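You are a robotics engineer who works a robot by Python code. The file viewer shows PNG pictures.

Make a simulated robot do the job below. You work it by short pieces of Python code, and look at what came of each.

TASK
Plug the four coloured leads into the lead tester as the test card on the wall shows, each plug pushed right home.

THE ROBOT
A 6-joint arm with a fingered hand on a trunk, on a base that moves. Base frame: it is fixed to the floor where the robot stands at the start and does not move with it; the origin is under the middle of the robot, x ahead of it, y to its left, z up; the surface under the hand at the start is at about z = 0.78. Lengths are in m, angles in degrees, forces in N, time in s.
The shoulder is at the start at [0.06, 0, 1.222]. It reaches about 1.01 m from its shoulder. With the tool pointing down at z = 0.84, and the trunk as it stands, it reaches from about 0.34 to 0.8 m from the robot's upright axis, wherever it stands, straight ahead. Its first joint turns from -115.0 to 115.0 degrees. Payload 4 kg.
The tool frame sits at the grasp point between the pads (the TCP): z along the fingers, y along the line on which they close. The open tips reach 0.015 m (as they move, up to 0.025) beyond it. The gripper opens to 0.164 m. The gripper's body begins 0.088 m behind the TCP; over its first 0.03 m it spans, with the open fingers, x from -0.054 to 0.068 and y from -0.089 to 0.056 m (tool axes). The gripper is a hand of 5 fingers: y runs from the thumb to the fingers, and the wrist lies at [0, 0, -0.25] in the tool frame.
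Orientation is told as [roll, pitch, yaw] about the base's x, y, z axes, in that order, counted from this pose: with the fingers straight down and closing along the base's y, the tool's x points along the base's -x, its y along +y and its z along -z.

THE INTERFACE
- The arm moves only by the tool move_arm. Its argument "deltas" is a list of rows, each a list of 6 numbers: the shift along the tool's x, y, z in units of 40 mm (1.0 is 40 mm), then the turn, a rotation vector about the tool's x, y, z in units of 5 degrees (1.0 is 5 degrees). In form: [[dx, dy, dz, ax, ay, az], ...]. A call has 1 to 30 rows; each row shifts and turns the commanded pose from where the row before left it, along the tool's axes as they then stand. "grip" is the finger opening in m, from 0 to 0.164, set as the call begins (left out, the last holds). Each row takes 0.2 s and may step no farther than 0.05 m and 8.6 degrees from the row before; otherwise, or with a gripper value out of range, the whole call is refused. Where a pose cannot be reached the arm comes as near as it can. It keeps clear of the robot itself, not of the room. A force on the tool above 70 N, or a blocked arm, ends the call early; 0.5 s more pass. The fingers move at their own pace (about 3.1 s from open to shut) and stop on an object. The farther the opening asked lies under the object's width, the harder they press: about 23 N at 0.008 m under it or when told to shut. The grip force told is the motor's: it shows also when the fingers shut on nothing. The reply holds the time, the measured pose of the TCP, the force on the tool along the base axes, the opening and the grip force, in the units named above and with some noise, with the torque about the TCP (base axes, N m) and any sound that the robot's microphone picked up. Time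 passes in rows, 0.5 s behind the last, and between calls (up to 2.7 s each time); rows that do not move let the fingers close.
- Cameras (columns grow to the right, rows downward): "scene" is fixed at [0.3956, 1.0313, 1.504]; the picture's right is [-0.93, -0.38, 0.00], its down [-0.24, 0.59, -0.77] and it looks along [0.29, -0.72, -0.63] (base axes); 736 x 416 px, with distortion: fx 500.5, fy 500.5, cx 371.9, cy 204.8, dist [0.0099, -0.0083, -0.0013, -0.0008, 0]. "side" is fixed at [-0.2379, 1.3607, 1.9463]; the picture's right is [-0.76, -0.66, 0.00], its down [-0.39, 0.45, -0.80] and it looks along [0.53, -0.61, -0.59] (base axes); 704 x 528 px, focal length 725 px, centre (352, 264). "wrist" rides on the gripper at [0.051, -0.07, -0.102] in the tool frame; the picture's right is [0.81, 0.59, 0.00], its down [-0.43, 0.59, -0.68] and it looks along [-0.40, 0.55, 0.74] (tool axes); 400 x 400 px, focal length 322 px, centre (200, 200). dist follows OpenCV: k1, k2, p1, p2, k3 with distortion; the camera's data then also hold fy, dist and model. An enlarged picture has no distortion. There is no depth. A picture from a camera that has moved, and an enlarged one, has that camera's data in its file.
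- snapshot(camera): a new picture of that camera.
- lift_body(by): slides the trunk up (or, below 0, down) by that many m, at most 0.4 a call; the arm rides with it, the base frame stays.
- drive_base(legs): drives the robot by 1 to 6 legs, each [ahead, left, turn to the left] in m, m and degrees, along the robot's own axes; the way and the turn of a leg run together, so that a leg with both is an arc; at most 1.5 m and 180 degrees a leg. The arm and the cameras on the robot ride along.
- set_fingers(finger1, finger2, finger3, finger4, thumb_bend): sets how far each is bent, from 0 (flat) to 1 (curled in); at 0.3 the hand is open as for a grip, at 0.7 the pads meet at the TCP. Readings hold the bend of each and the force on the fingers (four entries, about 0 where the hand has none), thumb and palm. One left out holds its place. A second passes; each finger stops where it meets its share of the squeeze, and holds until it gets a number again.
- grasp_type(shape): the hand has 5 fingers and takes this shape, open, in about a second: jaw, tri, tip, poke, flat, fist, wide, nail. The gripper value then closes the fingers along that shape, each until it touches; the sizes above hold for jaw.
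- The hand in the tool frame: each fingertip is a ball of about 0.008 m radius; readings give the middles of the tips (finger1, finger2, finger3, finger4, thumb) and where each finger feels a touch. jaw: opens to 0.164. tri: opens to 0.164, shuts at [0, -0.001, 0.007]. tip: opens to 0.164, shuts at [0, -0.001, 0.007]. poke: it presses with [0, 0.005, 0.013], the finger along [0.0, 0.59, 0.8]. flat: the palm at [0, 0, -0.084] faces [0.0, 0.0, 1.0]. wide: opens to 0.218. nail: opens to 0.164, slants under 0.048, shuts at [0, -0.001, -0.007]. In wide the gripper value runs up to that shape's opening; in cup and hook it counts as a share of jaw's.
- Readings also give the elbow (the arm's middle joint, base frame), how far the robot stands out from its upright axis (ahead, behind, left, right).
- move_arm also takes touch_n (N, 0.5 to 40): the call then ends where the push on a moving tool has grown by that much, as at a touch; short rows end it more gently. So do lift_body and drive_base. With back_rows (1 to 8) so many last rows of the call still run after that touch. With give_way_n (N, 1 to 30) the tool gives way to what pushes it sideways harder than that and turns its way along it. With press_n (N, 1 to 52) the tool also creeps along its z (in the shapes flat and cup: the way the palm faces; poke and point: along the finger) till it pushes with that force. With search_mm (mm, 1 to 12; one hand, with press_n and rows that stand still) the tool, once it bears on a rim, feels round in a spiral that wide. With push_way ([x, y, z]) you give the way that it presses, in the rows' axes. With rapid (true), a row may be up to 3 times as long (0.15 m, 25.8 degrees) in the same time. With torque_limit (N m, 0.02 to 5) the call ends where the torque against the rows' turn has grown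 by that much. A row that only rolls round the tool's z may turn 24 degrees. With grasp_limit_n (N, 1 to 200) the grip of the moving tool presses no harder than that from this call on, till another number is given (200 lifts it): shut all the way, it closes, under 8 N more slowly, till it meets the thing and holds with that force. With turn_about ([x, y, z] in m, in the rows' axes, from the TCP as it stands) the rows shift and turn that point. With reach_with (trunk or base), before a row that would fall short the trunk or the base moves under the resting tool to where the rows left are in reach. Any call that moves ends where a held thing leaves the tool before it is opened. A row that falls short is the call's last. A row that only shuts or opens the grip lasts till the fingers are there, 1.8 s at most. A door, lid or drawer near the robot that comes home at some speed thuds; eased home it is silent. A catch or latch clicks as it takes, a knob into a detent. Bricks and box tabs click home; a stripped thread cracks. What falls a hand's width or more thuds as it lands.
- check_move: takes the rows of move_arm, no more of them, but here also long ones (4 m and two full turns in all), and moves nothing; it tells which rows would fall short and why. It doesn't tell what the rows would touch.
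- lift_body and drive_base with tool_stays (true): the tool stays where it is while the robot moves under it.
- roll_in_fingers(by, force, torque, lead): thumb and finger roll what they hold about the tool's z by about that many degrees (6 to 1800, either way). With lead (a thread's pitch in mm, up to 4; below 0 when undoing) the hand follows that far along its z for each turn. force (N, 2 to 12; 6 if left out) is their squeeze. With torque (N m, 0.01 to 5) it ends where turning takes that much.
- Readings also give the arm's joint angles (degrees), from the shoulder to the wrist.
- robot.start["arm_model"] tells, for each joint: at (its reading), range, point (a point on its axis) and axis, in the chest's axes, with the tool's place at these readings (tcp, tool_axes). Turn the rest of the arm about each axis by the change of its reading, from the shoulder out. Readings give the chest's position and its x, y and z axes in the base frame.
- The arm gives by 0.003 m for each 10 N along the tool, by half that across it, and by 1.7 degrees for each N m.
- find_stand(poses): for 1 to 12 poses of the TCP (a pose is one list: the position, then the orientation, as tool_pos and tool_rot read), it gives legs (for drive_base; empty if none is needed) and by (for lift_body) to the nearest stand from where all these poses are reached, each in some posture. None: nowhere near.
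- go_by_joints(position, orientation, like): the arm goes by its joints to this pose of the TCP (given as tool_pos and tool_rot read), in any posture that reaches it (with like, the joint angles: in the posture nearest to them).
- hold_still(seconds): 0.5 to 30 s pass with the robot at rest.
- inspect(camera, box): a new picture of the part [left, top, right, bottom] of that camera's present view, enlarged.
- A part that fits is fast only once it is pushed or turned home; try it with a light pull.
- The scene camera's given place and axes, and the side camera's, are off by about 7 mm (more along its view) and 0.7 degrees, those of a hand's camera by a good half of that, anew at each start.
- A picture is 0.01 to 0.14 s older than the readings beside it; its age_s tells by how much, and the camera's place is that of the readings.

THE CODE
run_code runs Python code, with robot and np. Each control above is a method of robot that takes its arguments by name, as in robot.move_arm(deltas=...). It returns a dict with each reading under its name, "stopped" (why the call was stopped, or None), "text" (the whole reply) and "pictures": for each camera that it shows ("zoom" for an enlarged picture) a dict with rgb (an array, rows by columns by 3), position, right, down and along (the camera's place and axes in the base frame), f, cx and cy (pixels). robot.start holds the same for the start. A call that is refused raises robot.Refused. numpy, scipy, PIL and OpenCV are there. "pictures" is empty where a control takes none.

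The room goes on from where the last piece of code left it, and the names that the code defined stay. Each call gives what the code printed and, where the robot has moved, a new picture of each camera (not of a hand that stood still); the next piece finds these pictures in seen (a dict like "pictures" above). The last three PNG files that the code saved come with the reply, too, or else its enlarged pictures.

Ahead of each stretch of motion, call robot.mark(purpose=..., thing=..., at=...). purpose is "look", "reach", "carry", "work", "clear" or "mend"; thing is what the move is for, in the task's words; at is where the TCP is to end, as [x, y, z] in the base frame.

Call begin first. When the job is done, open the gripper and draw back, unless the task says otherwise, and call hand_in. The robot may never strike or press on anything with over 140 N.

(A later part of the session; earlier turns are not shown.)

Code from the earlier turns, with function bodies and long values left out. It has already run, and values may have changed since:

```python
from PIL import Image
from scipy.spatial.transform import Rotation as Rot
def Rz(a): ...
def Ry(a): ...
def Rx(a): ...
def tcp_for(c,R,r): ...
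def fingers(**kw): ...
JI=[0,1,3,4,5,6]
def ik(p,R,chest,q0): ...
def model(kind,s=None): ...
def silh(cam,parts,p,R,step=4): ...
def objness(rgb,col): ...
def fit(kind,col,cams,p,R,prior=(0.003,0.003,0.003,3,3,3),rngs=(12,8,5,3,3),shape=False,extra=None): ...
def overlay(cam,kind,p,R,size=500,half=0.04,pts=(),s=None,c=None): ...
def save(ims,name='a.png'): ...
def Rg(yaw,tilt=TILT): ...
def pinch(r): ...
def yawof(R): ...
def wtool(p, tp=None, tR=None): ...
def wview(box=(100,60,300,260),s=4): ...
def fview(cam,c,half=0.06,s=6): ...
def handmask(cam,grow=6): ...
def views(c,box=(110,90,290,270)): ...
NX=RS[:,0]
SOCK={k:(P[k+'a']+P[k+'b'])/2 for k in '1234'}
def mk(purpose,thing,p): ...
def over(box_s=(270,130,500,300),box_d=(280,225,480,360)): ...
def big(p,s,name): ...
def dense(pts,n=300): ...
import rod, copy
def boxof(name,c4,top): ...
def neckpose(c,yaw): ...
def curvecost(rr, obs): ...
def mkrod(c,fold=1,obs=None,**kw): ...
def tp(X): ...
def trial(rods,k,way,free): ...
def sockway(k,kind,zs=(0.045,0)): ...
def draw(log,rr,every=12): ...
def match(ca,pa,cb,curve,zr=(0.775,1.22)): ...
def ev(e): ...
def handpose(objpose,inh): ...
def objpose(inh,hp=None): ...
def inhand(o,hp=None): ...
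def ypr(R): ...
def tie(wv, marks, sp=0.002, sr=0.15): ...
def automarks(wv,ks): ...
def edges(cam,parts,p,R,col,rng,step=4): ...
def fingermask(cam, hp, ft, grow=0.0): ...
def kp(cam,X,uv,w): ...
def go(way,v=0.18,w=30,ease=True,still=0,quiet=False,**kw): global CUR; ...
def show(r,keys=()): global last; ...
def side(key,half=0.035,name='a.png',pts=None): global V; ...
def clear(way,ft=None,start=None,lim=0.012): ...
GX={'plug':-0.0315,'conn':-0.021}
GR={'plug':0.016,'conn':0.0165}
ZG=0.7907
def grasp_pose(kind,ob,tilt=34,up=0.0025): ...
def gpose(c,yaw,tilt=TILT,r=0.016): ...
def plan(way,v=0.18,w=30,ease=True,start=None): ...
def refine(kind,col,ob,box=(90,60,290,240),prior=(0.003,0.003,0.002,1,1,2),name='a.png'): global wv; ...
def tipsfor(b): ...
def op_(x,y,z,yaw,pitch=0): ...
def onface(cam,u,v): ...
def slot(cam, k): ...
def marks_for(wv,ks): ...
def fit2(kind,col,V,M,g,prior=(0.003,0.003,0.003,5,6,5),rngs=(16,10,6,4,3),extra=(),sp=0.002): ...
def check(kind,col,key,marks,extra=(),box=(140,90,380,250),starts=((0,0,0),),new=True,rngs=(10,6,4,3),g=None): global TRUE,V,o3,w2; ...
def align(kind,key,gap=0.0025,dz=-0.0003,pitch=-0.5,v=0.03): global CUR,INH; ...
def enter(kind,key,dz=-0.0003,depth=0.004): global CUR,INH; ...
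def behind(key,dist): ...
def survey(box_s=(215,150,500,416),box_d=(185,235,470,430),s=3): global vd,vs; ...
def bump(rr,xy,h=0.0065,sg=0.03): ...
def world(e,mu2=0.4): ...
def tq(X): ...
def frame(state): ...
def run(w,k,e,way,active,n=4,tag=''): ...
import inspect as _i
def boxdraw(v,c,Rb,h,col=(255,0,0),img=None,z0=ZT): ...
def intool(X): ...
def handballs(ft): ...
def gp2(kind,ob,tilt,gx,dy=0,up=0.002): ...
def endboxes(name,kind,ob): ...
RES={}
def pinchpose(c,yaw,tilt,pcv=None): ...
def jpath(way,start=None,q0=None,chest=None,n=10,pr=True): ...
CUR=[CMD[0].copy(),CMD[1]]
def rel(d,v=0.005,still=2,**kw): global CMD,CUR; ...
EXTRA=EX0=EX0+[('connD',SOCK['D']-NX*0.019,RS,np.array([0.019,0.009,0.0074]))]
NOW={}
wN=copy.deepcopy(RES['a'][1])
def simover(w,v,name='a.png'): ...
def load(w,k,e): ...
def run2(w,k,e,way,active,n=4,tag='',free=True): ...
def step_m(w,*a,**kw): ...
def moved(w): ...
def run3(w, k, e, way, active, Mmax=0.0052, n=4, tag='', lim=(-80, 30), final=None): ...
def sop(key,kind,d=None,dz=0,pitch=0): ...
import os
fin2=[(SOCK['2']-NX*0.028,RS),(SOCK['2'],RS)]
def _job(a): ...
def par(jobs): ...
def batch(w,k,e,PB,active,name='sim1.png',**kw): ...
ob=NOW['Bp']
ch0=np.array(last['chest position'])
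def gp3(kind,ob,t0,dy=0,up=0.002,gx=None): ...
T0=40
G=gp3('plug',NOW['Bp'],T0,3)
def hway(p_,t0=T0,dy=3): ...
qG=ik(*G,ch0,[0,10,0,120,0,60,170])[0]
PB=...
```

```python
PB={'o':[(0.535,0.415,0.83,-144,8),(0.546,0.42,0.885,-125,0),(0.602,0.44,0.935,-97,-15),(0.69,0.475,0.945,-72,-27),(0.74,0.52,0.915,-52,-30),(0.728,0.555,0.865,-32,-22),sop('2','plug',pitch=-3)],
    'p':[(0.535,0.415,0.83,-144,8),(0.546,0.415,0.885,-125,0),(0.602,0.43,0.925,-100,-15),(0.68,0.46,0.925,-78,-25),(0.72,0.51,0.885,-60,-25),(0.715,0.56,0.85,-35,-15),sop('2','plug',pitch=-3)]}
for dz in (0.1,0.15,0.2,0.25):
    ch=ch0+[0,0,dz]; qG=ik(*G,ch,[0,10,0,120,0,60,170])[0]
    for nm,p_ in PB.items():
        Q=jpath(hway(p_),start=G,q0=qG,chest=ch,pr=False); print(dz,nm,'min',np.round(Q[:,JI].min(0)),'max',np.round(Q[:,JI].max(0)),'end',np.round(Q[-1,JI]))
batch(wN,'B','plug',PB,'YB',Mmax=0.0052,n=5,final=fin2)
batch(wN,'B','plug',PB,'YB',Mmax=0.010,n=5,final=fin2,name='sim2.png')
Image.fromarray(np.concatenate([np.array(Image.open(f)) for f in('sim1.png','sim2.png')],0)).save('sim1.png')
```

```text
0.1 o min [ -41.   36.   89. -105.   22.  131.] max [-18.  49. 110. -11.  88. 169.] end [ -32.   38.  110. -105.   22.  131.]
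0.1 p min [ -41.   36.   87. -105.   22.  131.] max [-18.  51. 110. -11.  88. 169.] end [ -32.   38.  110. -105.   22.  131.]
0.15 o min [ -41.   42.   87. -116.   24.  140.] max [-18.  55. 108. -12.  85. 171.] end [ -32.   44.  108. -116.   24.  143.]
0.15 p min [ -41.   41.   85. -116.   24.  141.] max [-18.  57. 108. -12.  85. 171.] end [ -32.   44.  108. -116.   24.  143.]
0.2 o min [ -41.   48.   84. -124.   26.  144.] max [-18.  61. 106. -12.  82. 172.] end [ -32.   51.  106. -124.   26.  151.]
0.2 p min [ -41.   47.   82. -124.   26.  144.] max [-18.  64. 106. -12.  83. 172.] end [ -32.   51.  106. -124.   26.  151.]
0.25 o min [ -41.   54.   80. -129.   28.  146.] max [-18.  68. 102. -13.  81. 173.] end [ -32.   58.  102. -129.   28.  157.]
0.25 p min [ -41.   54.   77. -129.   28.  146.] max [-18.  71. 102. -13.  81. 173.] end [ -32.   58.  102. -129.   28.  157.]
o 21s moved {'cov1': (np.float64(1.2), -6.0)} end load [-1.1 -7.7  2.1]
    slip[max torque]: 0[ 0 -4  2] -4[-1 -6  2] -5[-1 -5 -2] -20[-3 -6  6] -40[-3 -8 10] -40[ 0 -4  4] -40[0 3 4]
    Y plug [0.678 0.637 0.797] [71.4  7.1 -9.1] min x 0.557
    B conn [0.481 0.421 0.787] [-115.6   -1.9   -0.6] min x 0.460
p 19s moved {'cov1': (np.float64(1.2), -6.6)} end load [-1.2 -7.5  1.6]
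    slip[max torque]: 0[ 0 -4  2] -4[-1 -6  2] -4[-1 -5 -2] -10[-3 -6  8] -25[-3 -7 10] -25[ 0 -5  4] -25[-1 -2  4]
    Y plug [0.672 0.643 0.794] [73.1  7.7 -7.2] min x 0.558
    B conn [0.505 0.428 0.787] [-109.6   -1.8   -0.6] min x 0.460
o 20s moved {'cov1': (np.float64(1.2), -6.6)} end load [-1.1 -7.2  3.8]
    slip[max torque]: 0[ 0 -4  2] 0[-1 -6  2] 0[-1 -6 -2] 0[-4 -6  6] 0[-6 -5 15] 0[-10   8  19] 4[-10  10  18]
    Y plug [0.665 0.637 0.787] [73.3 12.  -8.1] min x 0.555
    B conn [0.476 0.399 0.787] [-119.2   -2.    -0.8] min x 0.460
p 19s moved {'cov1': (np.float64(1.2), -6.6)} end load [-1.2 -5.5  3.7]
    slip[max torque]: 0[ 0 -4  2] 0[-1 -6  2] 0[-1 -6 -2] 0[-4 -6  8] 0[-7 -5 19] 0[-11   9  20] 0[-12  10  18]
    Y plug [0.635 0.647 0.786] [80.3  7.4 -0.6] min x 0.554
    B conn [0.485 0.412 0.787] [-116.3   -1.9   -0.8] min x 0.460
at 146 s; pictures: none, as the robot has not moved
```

View /workdir/runs/start0/sim1.png

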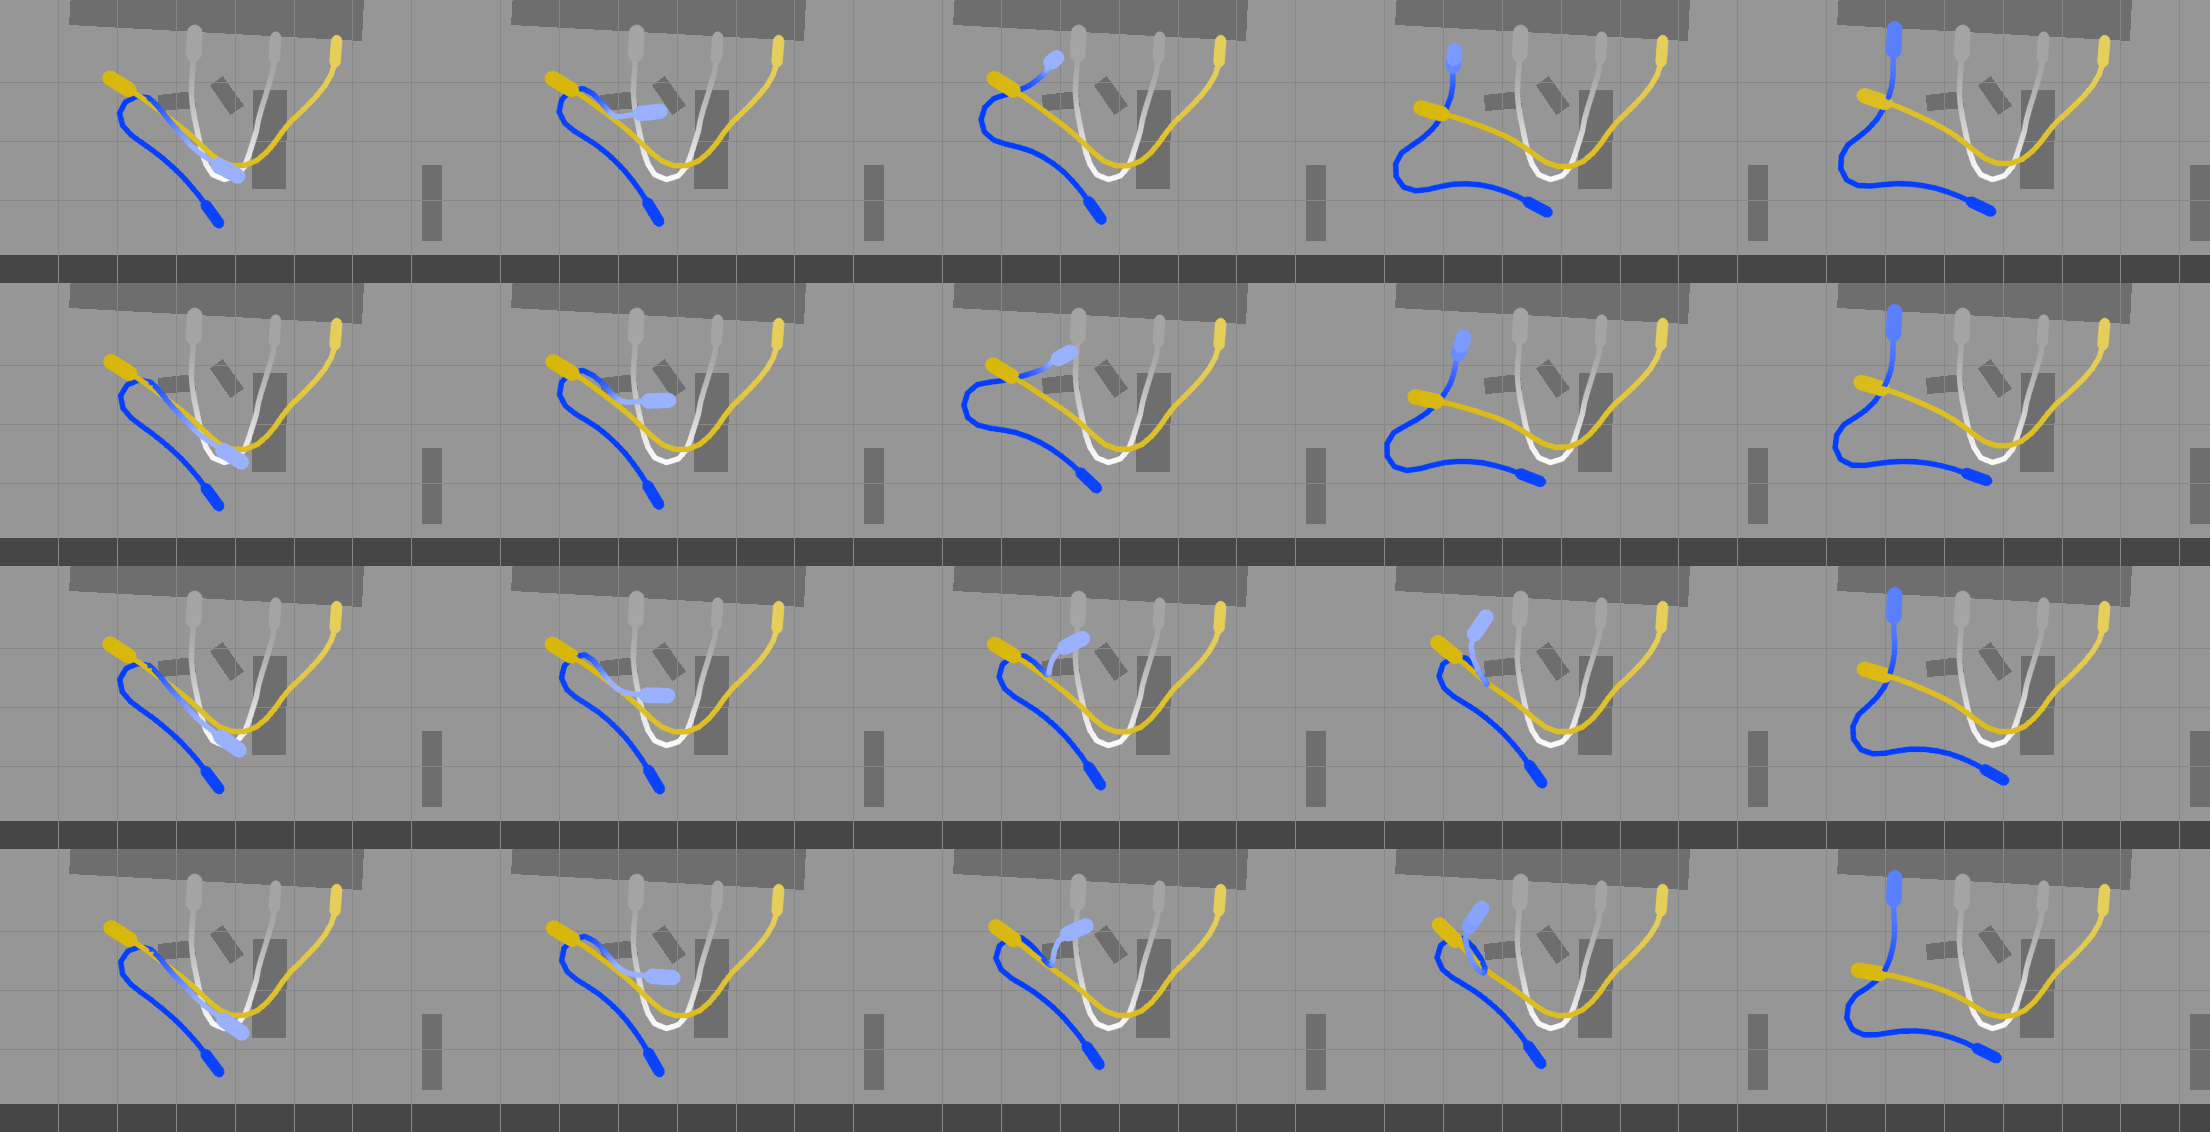

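```python
pcv=np.array([0,-0.005,0.0095])
for t0 in (34,38,42):
    t=np.radians(t0); out=[]
    for b in (0.62,0.64,0.65,0.66,0.67,0.68):
        d=np.array(tipsfor([0.66,0,b,0.66,1])[2])-pcv
        out.append((b,round(d[0]*1000,1),round((d[1]*np.cos(t)+d[2]*np.sin(t))*1000,1),round((d[1]*np.sin(t)-d[2]*np.cos(t)-0.008-0.005)*1000,1)))
    print(t0,'b, lateral, ahead, gap',[tuple(float(x) for x in o_) for o_ in out])
for q in [(0.535,0.415,0.83,-144),(0.546,0.42,0.885,-125),(0.602,0.44,0.935,-97),(0.69,0.475,0.945,-72),(0.74,0.52,0.915,-52),(0.728,0.555,0.865,-32)]:
    row=[]
    for dz in (0,0.1):
        ok=[t for t in range(10,80,2) if abs(ik(*pinchpose(q[:3],q[3]+3,t),ch0+[0,0,dz],[-25,28,100,-40,70,140])[0][5])<=78.5]
        row.append(max(ok) if ok else None)
    print(q,row)
```

```text
34 b, lateral, ahead, gap [(0.62, -14.3, 19.1, 2.9), (0.64, -11.9, 16.4, 1.1), (0.65, -10.7, 15.0, 0.1), (0.66, -9.5, 13.6, -0.8), (0.67, -8.3, 12.2, -1.7), (0.68, -7.1, 10.9, -2.7)]
38 b, lateral, ahead, gap [(0.62, -14.3, 18.0, 4.2), (0.64, -11.9, 15.3, 2.2), (0.65, -10.7, 14.0, 1.1), (0.66, -9.5, 12.7, 0.1), (0.67, -8.3, 11.4, -0.9), (0.68, -7.1, 10.1, -1.9)]
42 b, lateral, ahead, gap [(0.62, -14.3, 16.7, 5.4), (0.64, -11.9, 14.2, 3.2), (0.65, -10.7, 13.0, 2.1), (0.66, -9.5, 11.8, 1.0), (0.67, -8.3, 10.6, -0.1), (0.68, -7.1, 9.3, -1.2)]
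Traceback (most recent call last):
  File "code138", line 12, in <module>
    ok=[t for t in range(10,80,2) if abs(ik(*pinchpose(q[:3],q[3]+3,t),ch0+[0,0,dz],[-25,28,100,-40,70,140])[0][5])<=78.5]
                                         ~~^^^^^^^^^^^^^^^^^^^^^^^^^^^^^^^^^^^^^^^^^^^^^^^^^^^^^^^^^^^^^^^^^
  File "code15", line 17, in ik
    s=least_squares(f,q0[JI]);q=q0.copy();q[JI]=s.x
                      ~~^^^^
IndexError: index 6 is out of bounds for axis 0 with size 6
at 146 s; pictures: none, as the robot has not moved
```

```python
for q in [(0.535,0.415,0.83,-144),(0.546,0.42,0.885,-125),(0.602,0.44,0.935,-97),(0.69,0.475,0.945,-72),(0.74,0.52,0.915,-52),(0.728,0.555,0.865,-32)]:
    row=[]
    for dz in (0,0.1):
        ok=[t for t in range(10,80,2) if abs(ik(*pinchpose(q[:3],q[3]+3,t),ch0+[0,0,dz],[-25,28,0,100,-40,70,140])[0][5])<=78.5]
        row.append(max(ok) if ok else None)
    print(q,row)
src=_i.getsource(run3).replace("lim=(-80,30),final=None","lim=(-80,30),final=None,stop=-90").replace("slip=float(np.clip(slip+np.clip(ex*1500,-2.5,2.5),lim[0]-x[4],lim[1]-x[4]))","slip=max(stop,float(np.clip(slip+np.clip(ex*1500,-2.5,2.5),lim[0]-x[4],lim[1]-x[4])))")
exec(src)
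PB={'q':[(0.535,0.415,0.83,-144,9),(0.546,0.42,0.885,-125,9),(0.602,0.44,0.93,-97,2),(0.69,0.475,0.94,-70,-15),(0.755,0.53,0.935,-40,-25),(0.755,0.595,0.915,-5,-25),(0.725,0.61,0.86,8,-15),sop('2','plug',pitch=-1)],
    'r':[(0.535,0.415,0.83,-144,9),(0.546,0.415,0.885,-125,9),(0.602,0.42,0.92,-100,2),(0.69,0.44,0.92,-75,-18),(0.75,0.50,0.92,-55,-32),(0.74,0.56,0.885,-40,-35),(0.725,0.58,0.85,-20,-20),sop('2','plug',pitch=-1)],
    's':[(0.535,0.415,0.83,-144,9),(0.546,0.42,0.885,-125,9),(0.602,0.44,0.92,-97,2),(0.67,0.48,0.91,-60,-10),(0.72,0.53,0.88,-20,-15),(0.725,0.585,0.855,10,-10),sop('2','plug',pitch=-1)]}
batch(wN,'B','plug',PB,'YB',Mmax=0.007,n=6,final=fin2,stop=-5)
```

```text
(0.535, 0.415, 0.83, -144) [30, 40]
(0.546, 0.42, 0.885, -125) [26, 38]
(0.602, 0.44, 0.935, -97) [26, 42]
(0.69, 0.475, 0.945, -72) [44, 56]
(0.74, 0.52, 0.915, -52) [72, 74]
(0.728, 0.555, 0.865, -32) [78, 78]
q 24s moved {'cov1': (np.float64(1.2), -6.4)} end load [-1.1 -7.   4. ]
    slip[max torque]: 0[ 0 -5  2] -3[-1 -8  2] -3[-1 -7 -2] -3[-2 -6 -2] 1[-6  8 11] 1[-8  3 12] 12[-11   8  14] 20[-11   8  12]
    Y plug [0.663 0.636 0.787] [73.2 11.3 -7.7] min x 0.553
    B conn [0.474 0.397 0.787] [-120.3   -2.    -0.8] min x 0.461
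r 17s moved {'cov1': (np.float64(1.2), -6.4)} end load [-0.7 -2.6 -2.7]
    slip[max torque]: 0[ 0 -5  2] -4[-1 -8  2] -4[-1 -7 -2] -4[-3 -6  6] -4[-3 -7 10] -4[-2 -6  6] -4[-1  0  2] -4[-1 -2 -3]
    Y plug [0.649 0.627 0.786] [79.   1.   0.8] min x 0.549
    B conn [0.503 0.434 0.787] [-111.2   -2.1    0.2] min x 0.460
s 19s moved {'cov1': (np.float64(1.2), -6.4)} end load [4.6 8.5 5.2]
    slip[max torque]: 0[ 0 -5  2] -3[-1 -8  2] -3[-1 -7 -2] -2[-1  7  4] 6[4 8 4] 6[4 7 4] 12[4 8 6]
    Y plug [0.668 0.654 0.786] [75.3 -1.4 -0.1] min x 0.558
    B conn [0.457 0.456 0.787] [-142.6   -2.5  177.5] min x 0.456
at 146 s; pictures: none, as the robot has not moved
```

View /workdir/runs/start0/sim1.png

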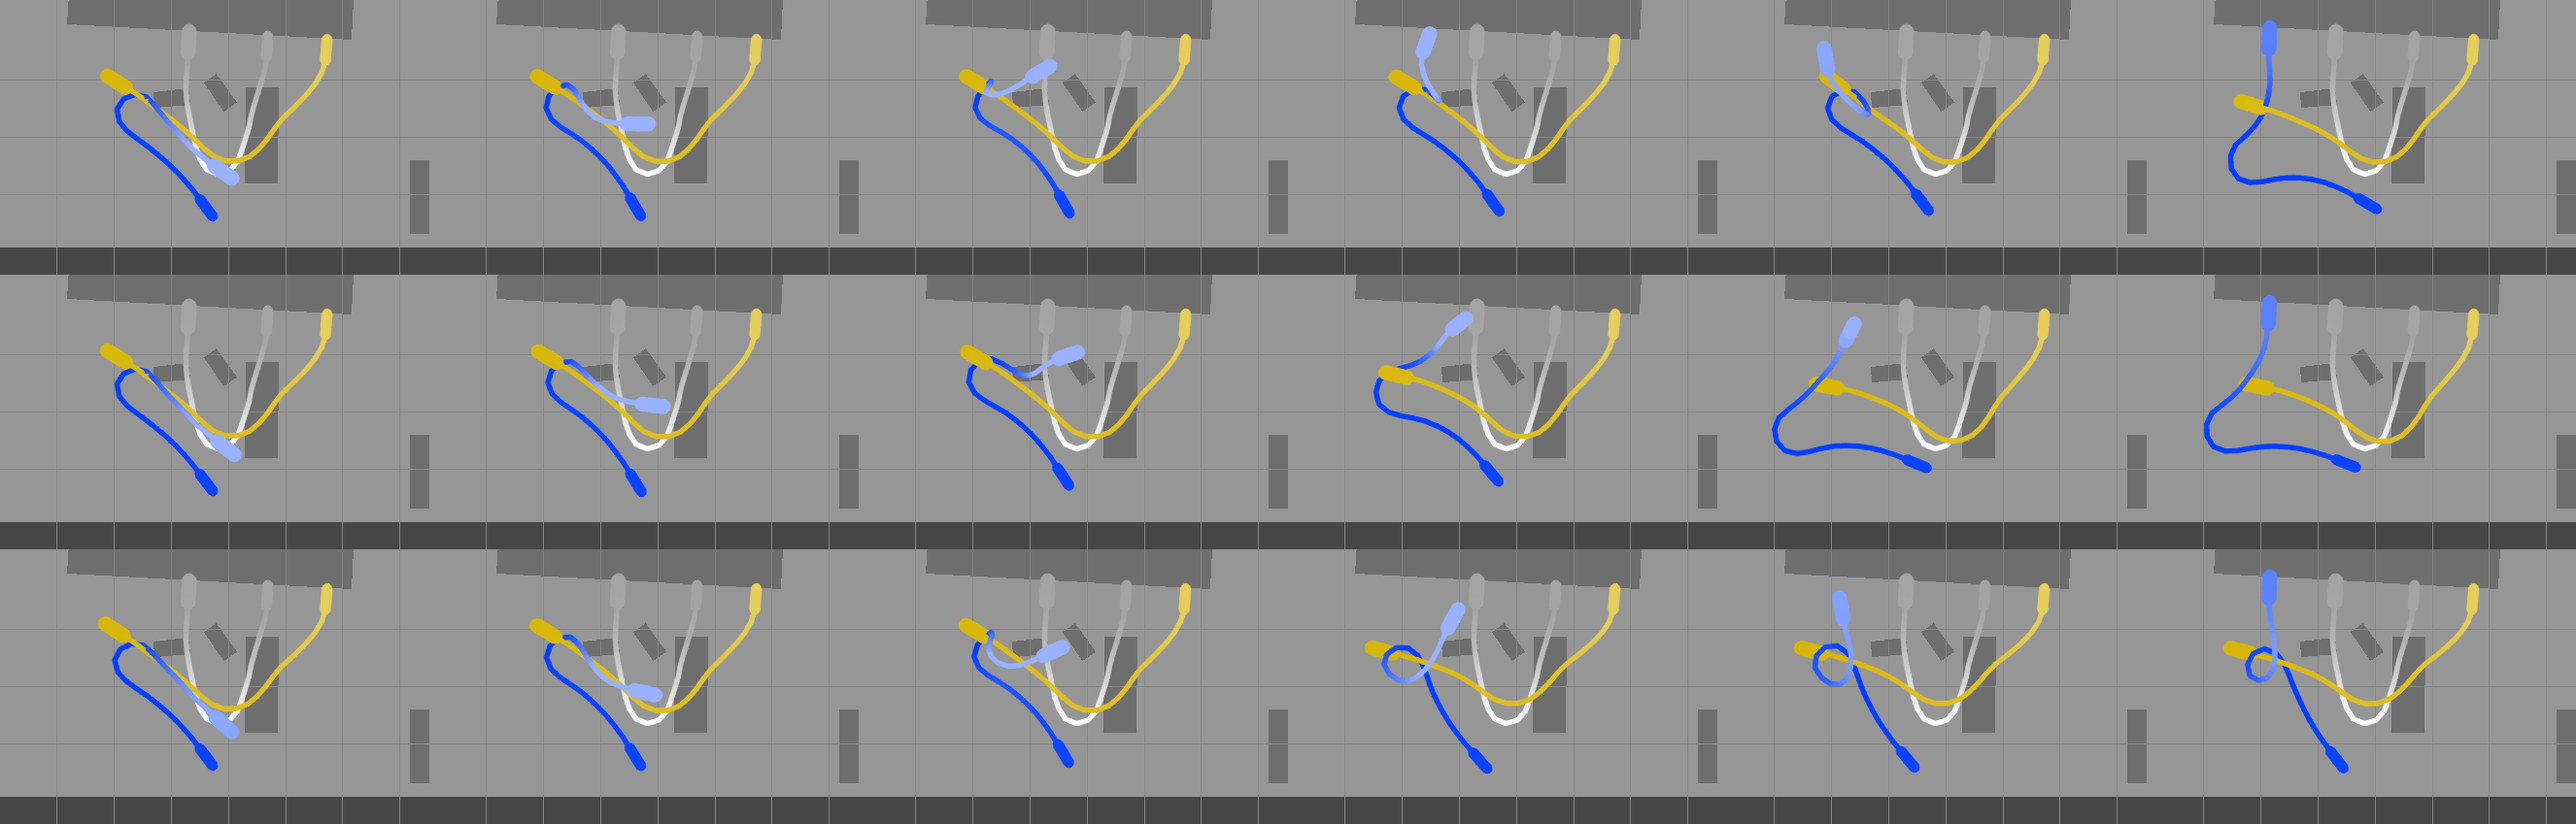

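```python
r2=[(0.535,0.415,0.83,-144,8),(0.546,0.415,0.885,-126,3),(0.602,0.42,0.92,-103,-3),(0.69,0.44,0.92,-80,-18),(0.75,0.495,0.915,-60,-32),(0.74,0.555,0.88,-42,-33),(0.725,0.58,0.85,-20,-20),sop('2','plug',pitch=-1)]
ims=[]
for mu,mu2,ks in ((0.45,0.4,1),(0.6,0.7,1),(0.33,0.25,1),(0.5,0.5,1.3)):
    w_=copy.deepcopy(wN); w_.mu2=mu2
    for s in w_.r.values(): s.mu=mu; s.K=s.K*ks
    w_,im=run3(w_,'B','plug',r2,'YB',Mmax=0.007,n=6,final=fin2,stop=-5,tag=str((mu,mu2,ks))); ims.append(im); RES['r2',mu]=w_
Image.fromarray(np.concatenate(ims,0)).save('sim1.png')
```

```text
(0.45, 0.4, 1) 19s moved {'cov1': (np.float64(1.2), -6.6)} end load [-0.7 -2.6 -3.1]
    slip[max torque]: 0[ 0 -4  2] 0[-1 -7  2] 0[-1 -7 -1] 0[-3 -6  4] 0[-3 -6  6] 0[-1 -4  3] 0[-1  0  1] 0[-1 -2 -3]
    Y plug [0.664 0.623 0.786] [74.8  1.3  0.9] min x 0.551
    B conn [0.516 0.439 0.787] [-108.5   -2.     0.1] min x 0.460
(0.6, 0.7, 1) 24s moved {'cov1': (np.float64(1.0), -5.8)} end load [ 3.  12.8  3.6]
    slip[max torque]: 0[ 0 -4  2] -0[-1 -7  2] -0[-1 -7 -1] -0[-1 -6 -2] -0[ -1   4 -10] 32[  1  10 -13] 37[1 7 3] 31[2 7 3]
    Y plug [0.659 0.637 0.785] [80.5  2.   1.7] min x 0.559
    B conn [0.49  0.419 0.787] [-131.1   -1.4  179.7] min x 0.459
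(0.33, 0.25, 1) 19s moved {'cov1': (np.float64(1.4), -7.1)} end load [-0.7 -2.6 -3.8]
    slip[max torque]: 0[ 0 -4  2] 0[-1 -6  2] 0[-1 -6 -1] 0[-1 -5 -1] 0[-1 -4  1] 0[-1 -2  1] 0[-1  0 -1] 0[-1 -3 -4]
    Y plug [0.675 0.6   0.786] [65.   2.4  0.9] min x 0.540
    B conn [0.537 0.449 0.787] [-104.7   -1.9    0.1] min x 0.458
(0.5, 0.5, 1.3) 18s moved {'cov1': (np.float64(1.4), -7.2)} end load [-0.8 -3.3 -4.5]
    slip[max torque]: 0[ 0 -6  3] -5[-1 -7  3] -5[-1 -7 -2] -5[-3 -7  4] -5[-3 -7  4] -5[-1 -1  2] -5[-1  1 -2] -5[-1 -2 -4]
    Y plug [0.673 0.618 0.786] [73.   3.   1.4] min x 0.551
    B conn [0.532 0.444 0.787] [-105.7   -2.     0.5] min x 0.460
at 146 s; pictures: none, as the robot has not moved
```

View /workdir/runs/start0/sim1.png

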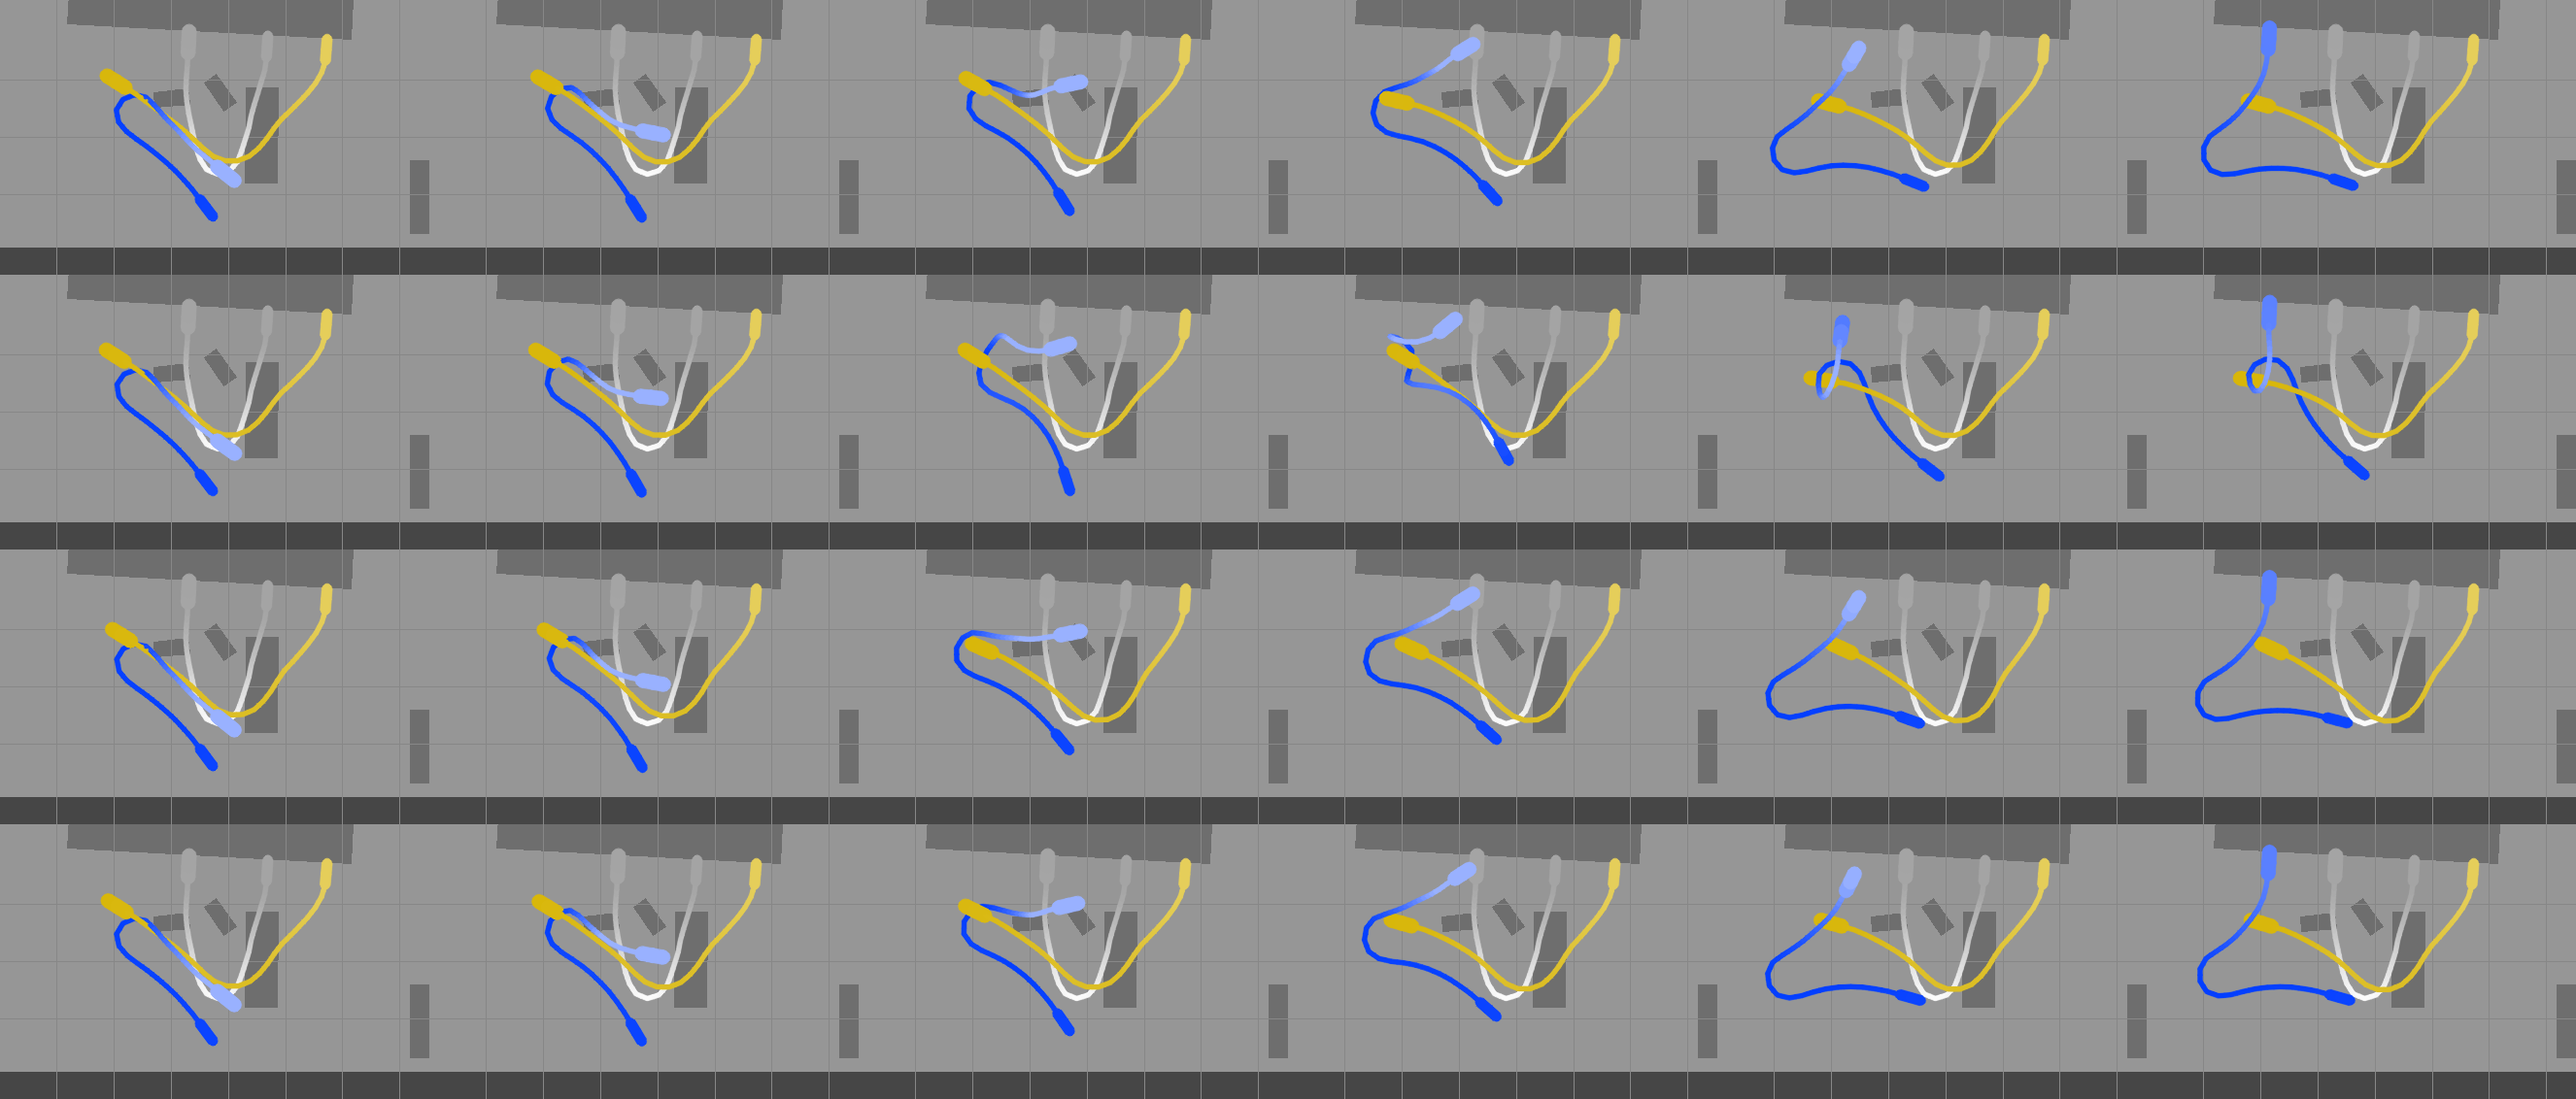

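```python
def cordclear(g,ft,w):
    B=handballs(ft); X=B[:,:3]@g[1].T+g[0]; out={}
    for k,r in w.r.items():
        nd=r.nodes()[1:-1]; pts=np.concatenate([nd[:-1]+(nd[1:]-nd[:-1])*t for t in (0,.25,.5,.75)])
        D=np.linalg.norm(X[:,None]-pts[None],axis=2)-B[:,3:4]-0.0026
        for f in range(7):
            m=D[B[:,4]==f].min()
            if m<0.008: out[k+'/'+['f1','f2','f3','f4','th','palm','cam'][f]]=round(float(m)*1000,1)
    return out
EXTRA=EX0+endboxes('Bc','conn',NOW['Bc'])+endboxes('Bp','plug',NOW['Bp'])[:2]
chB=ch0+[0,0,0.1]
for t0,dy,b1 in ((38,4,0.628),(38,0,0.628),(35,4,0.628),(38,4,0.64),(34,-3,0.635)):
    g=gp3('plug',NOW['Bp'],t0,dy); ft=tipsfor([b1,0,0.62,0.618,1])
    print(t0,dy,b1,np.round(ik(*g,chB,[0,10,0,120,0,60,170])[0][JI]),cordclear(g,ft,wN),end=' '); clear([g],ft,start=(g[0]+[0,0,0.04],g[1]),lim=0.009)
```

```text
38 4 0.628 [-18.  39. 108. -12.  59. 169.] {'W/f1': -1.5, 'Y/f1': -2.8} clearance mm {'Bp/f1': 3.8, 'Bp/f4': 4.0, 'Bpn/f1': 4.7, 'Bpn/f4': 6.7, 'table/f4': 5.1, 'frame/f1': 6.2, 'Bp/f3': 2.2, 'table/f1': 6.7}
38 0 0.628 [-17.  39. 108. -10.  60. 170.] {'W/f1': -1.0, 'Y/f1': -1.7} clearance mm {'Bp/f1': 2.9, 'Bp/f4': 4.8, 'Bpn/f1': 4.9, 'Bpn/f4': 6.7, 'frame/f1': 3.9, 'Bp/f3': 2.3, 'table/f1': 6.4, 'table/f4': 5.4}
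35 4 0.628 [-18.  37. 111. -12.  56. 169.] {'W/f1': -1.5, 'Y/f1': -2.1} clearance mm {'Bp/f1': 3.8, 'Bp/f4': 4.1, 'Bpn/f1': 4.7, 'Bpn/f4': 6.8, 'Bp/f3': 1.1, 'table/f4': 5.2, 'frame/f1': 6.1, 'table/f1': 6.8}
38 4 0.64 [-18.  39. 108. -12.  59. 169.] {'W/f1': -0.5, 'Y/f1': -2.0} clearance mm {'Bpn/f1': 2.4, 'Bp/f1': 1.6, 'Bp/f4': 4.0, 'Bpn/f4': 6.7, 'table/f4': 5.1, 'Bp/f3': 2.2, 'table/f1': 7.0, 'frame/f1': 7.6}
34 -3 0.635 [-15.  37. 111.  -8.  56. 170.] {'W/f1': 0.0, 'Y/f1': 1.2} clearance mm {'Bp/f1': 1.1, 'Bpn/f1': 3.6, 'Bp/f4': 5.4, 'Bpn/f4': 6.5, 'frame/f1': 3.2, 'Bp/f3': 1.1, 'table/f1': 6.5, 'table/f4': 5.8}
at 146 s; pictures: none, as the robot has not moved
```

```python
T0=36; ob=NOW['Bp']; G=gp3('plug',ob,T0,1)
mk('reach','blue lead plug',G[0])
r=show(robot.lift_body(by=0.1),('time','tool_pos','contact_force','joint angles','chest position','stopped'))
CUR=[CUR[0]+[0,0,0.1],CUR[1]]
fingers(finger1=0.628,finger4=0.618,finger3=0.61)
hov=(G[0]+[0,0,0.036],G[1])
way=[pinchpose((0.68,0.27,0.935),-25,24),pinchpose((0.60,0.34,0.91),-80,22),pinchpose((0.545,0.395,0.865),-130,25),hov]
Q=jpath(way+[G],n=12); clear(way,tipsfor([0.628,0,0.61,0.618,1]))
print(robot.check_move(deltas=plan(way+[G],0.18,40))['text'].split('\n')[0],len(plan(way,0.18,40)))
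```

```text
time 148.1 | tool_pos [0.7288, 0.2277, 0.9488] | contact_force [-0.4, -0.2, 0.3] | joint angles [11.5, 18.1, 0.0, 116.6, 21.5, 13.2, -28.1] | chest position [0.0806, 0.3293, 1.092] | stopped None
time 149.4 | tool_pos [0.7297, 0.2292, 0.9494] | contact_force [0.0, 0.1, 0.7] | opening 0.0481 | gripper_force 0.0 | bend [0.62, 0.02, 0.37, 0.61, 1.0] | finger forces [0.0, 0.1, 0.0, 0.0, 0.0, 0.1] | fingertips [[0.0231, -0.008, 0.007], [0.0693, 0.0952, -0.0112], [-0.0437, 0.0603, 0.0117], [-0.0249, -0.0082, 0.0071], [-0.0003, 0.0284, -0.0405]] | stopped None | *mean force [-0.1, 0.07, 0.12]
[ 11  18 117  16  13 -22] 
[  6  16 119 -14  19  23] 
[  0  14 119 -25  28  49] 
[ -4  14 120 -31  33  71] 
[ -8  15 120 -33  39  89] 
[-11  17 119 -32  45 104] 
[-14  19 117 -29  51 116] 
[-16  21 115 -26  56 129] 
[-17  24 113 -22  60 141] 
[-17  27 112 -17  62 152] 
[-17  30 111 -12  63 163] 
[-17  38 110 -10  57 170] 
clearance mm {}
every row is in reach 21
at 149 s; pictures: scene, wrist, side
```

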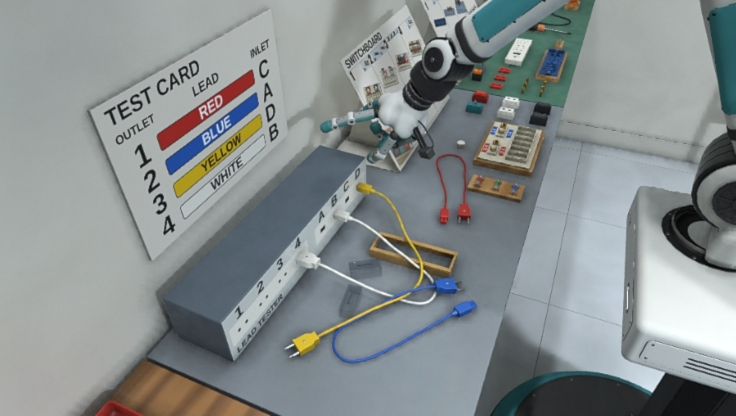

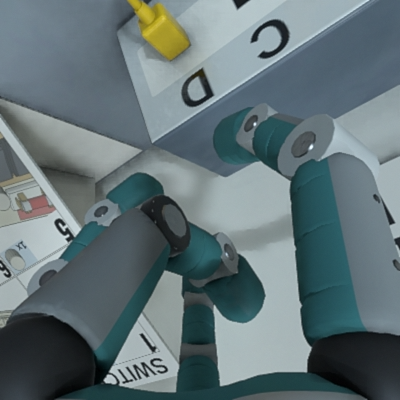

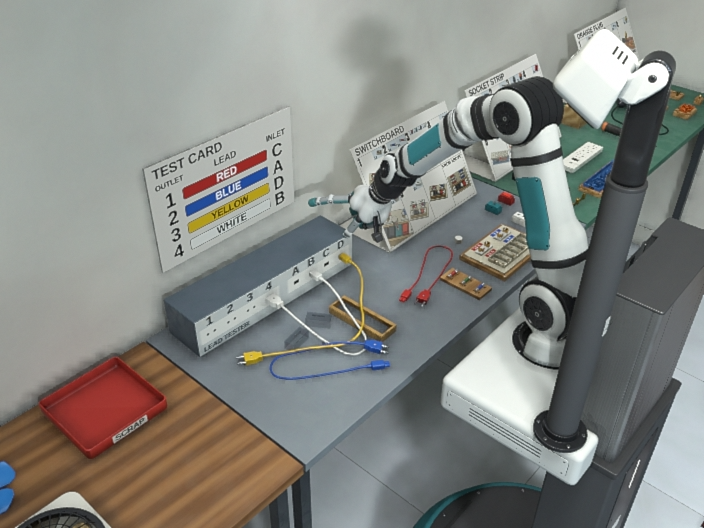

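```python
go(way,v=0.18,w=40)
o=refine('plug','B',ob,box=(90,60,300,250))
```

```text
time 154.1 | tool_pos [0.5315, 0.4054, 0.8408] | contact_force [0.7, 0.3, 0.2] | finger forces [0.0, 0.1, 0.0, 0.0, 0.0, 0.1] | joint angles [-16.7, 32.5, 0.0, 110.9, -10.1, 60.8, 168.6] | stopped None
rows 21 err mm [ 1.3 -0.3  1.6] deg [-0.02 -0.3   0.19] pinch tips [0.0231, -0.008, 0.007] [-0.0249, -0.0082, 0.0071]
cam-based tool pos [0.5295 0.4055 0.8419] reading [0.5315, 0.4054, 0.8408] CUR [0.5307 0.4056 0.8398]
plug B p [0.5054 0.3878 0.7871] ypr [-144.7    11.15    0.95] n [127] med 0.37
offset mm [-0.3 -1.2  0. ] [ 1.3  0.8 -0.2]
at 154 s; pictures: scene, wrist, side, a.png
```

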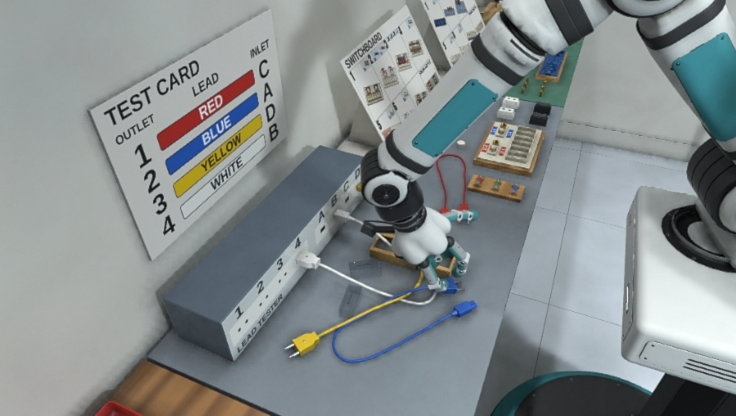

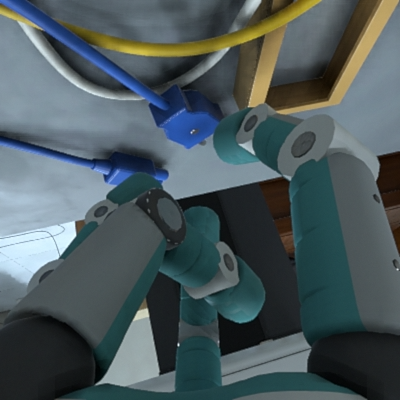

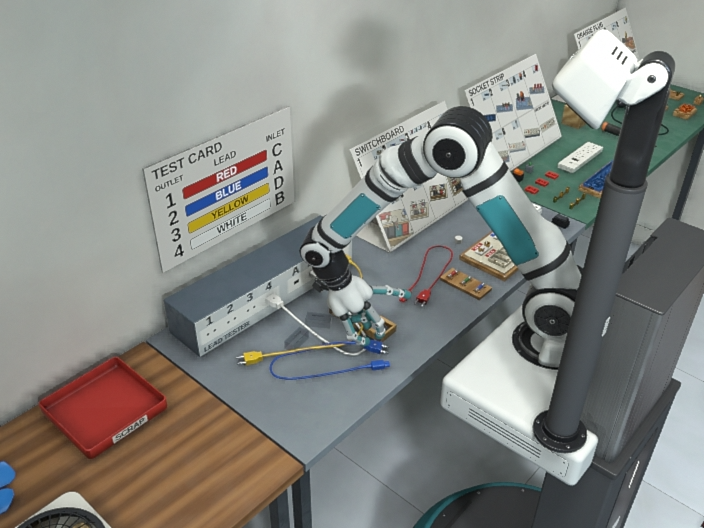

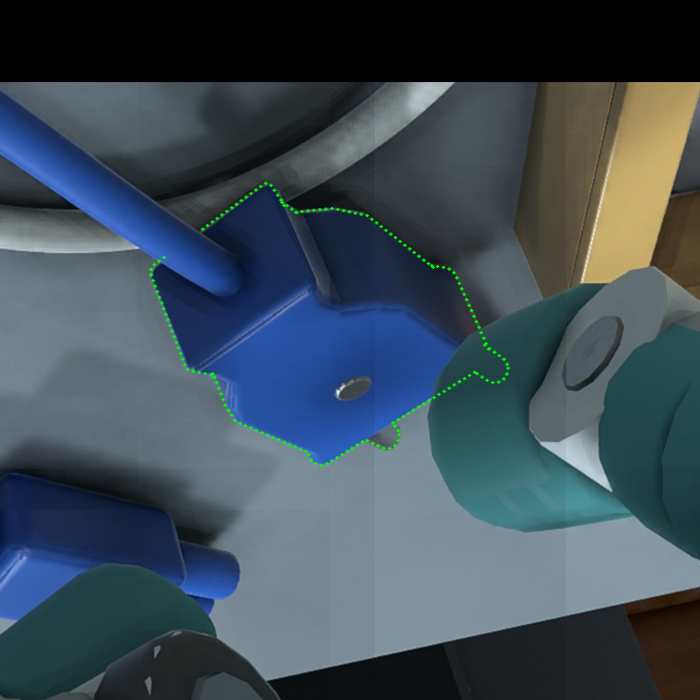

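```python
wa=lambda o_,k='plug': o_[0]+o_[1]@[GX[k],0,0]
print((wa(o)-wa(ob))*1000)
CUR[0]-=(wa(o)-wa(ob))
go([G],v=0.045,w=15)
wv=handmask(wview((90,60,330,280))); wv['k']=1.5
o=fit('plug','B',[wv],*ob,prior=(0.003,0.003,0.002,2,2,2),rngs=(12,8,5,3)); print((wa(o)-wa(ob))*1000)
save([overlay(wv,'plug',*o,size=700,half=0.045),overlay(fview('scene',ob[0],0.05),'plug',*ob,size=700,half=0.05)])
```

```text
[-0.769  -0.6854  0.4281]
time 155.7 | tool_pos [0.5299, 0.4037, 0.8057] | contact_force [1.1, -0.8, 0.4] | finger forces [0.0, 0.0, 0.0, 0.1, 0.0, 0.1] | joint angles [-16.7, 36.8, 0.0, 110.6, -10.6, 56.9, 169.4] | stopped None
rows 7 err mm [-0.3 -2.   2.5] deg [-0.02 -0.3   0.19] pinch tips [0.0231, -0.008, 0.007] [-0.0249, -0.0082, 0.0071]
cam-based tool pos [0.5289 0.4036 0.805 ] reading [0.5299, 0.4037, 0.8057] CUR [0.5302 0.4057 0.8032]
plug B p [0.5066 0.3888 0.7857] ypr [-144.84   11.28    0.4 ] n [132] med 0.4
[ 0.4048  0.1983 -0.8852]
at 156 s; pictures: scene, wrist, side, a.png
```

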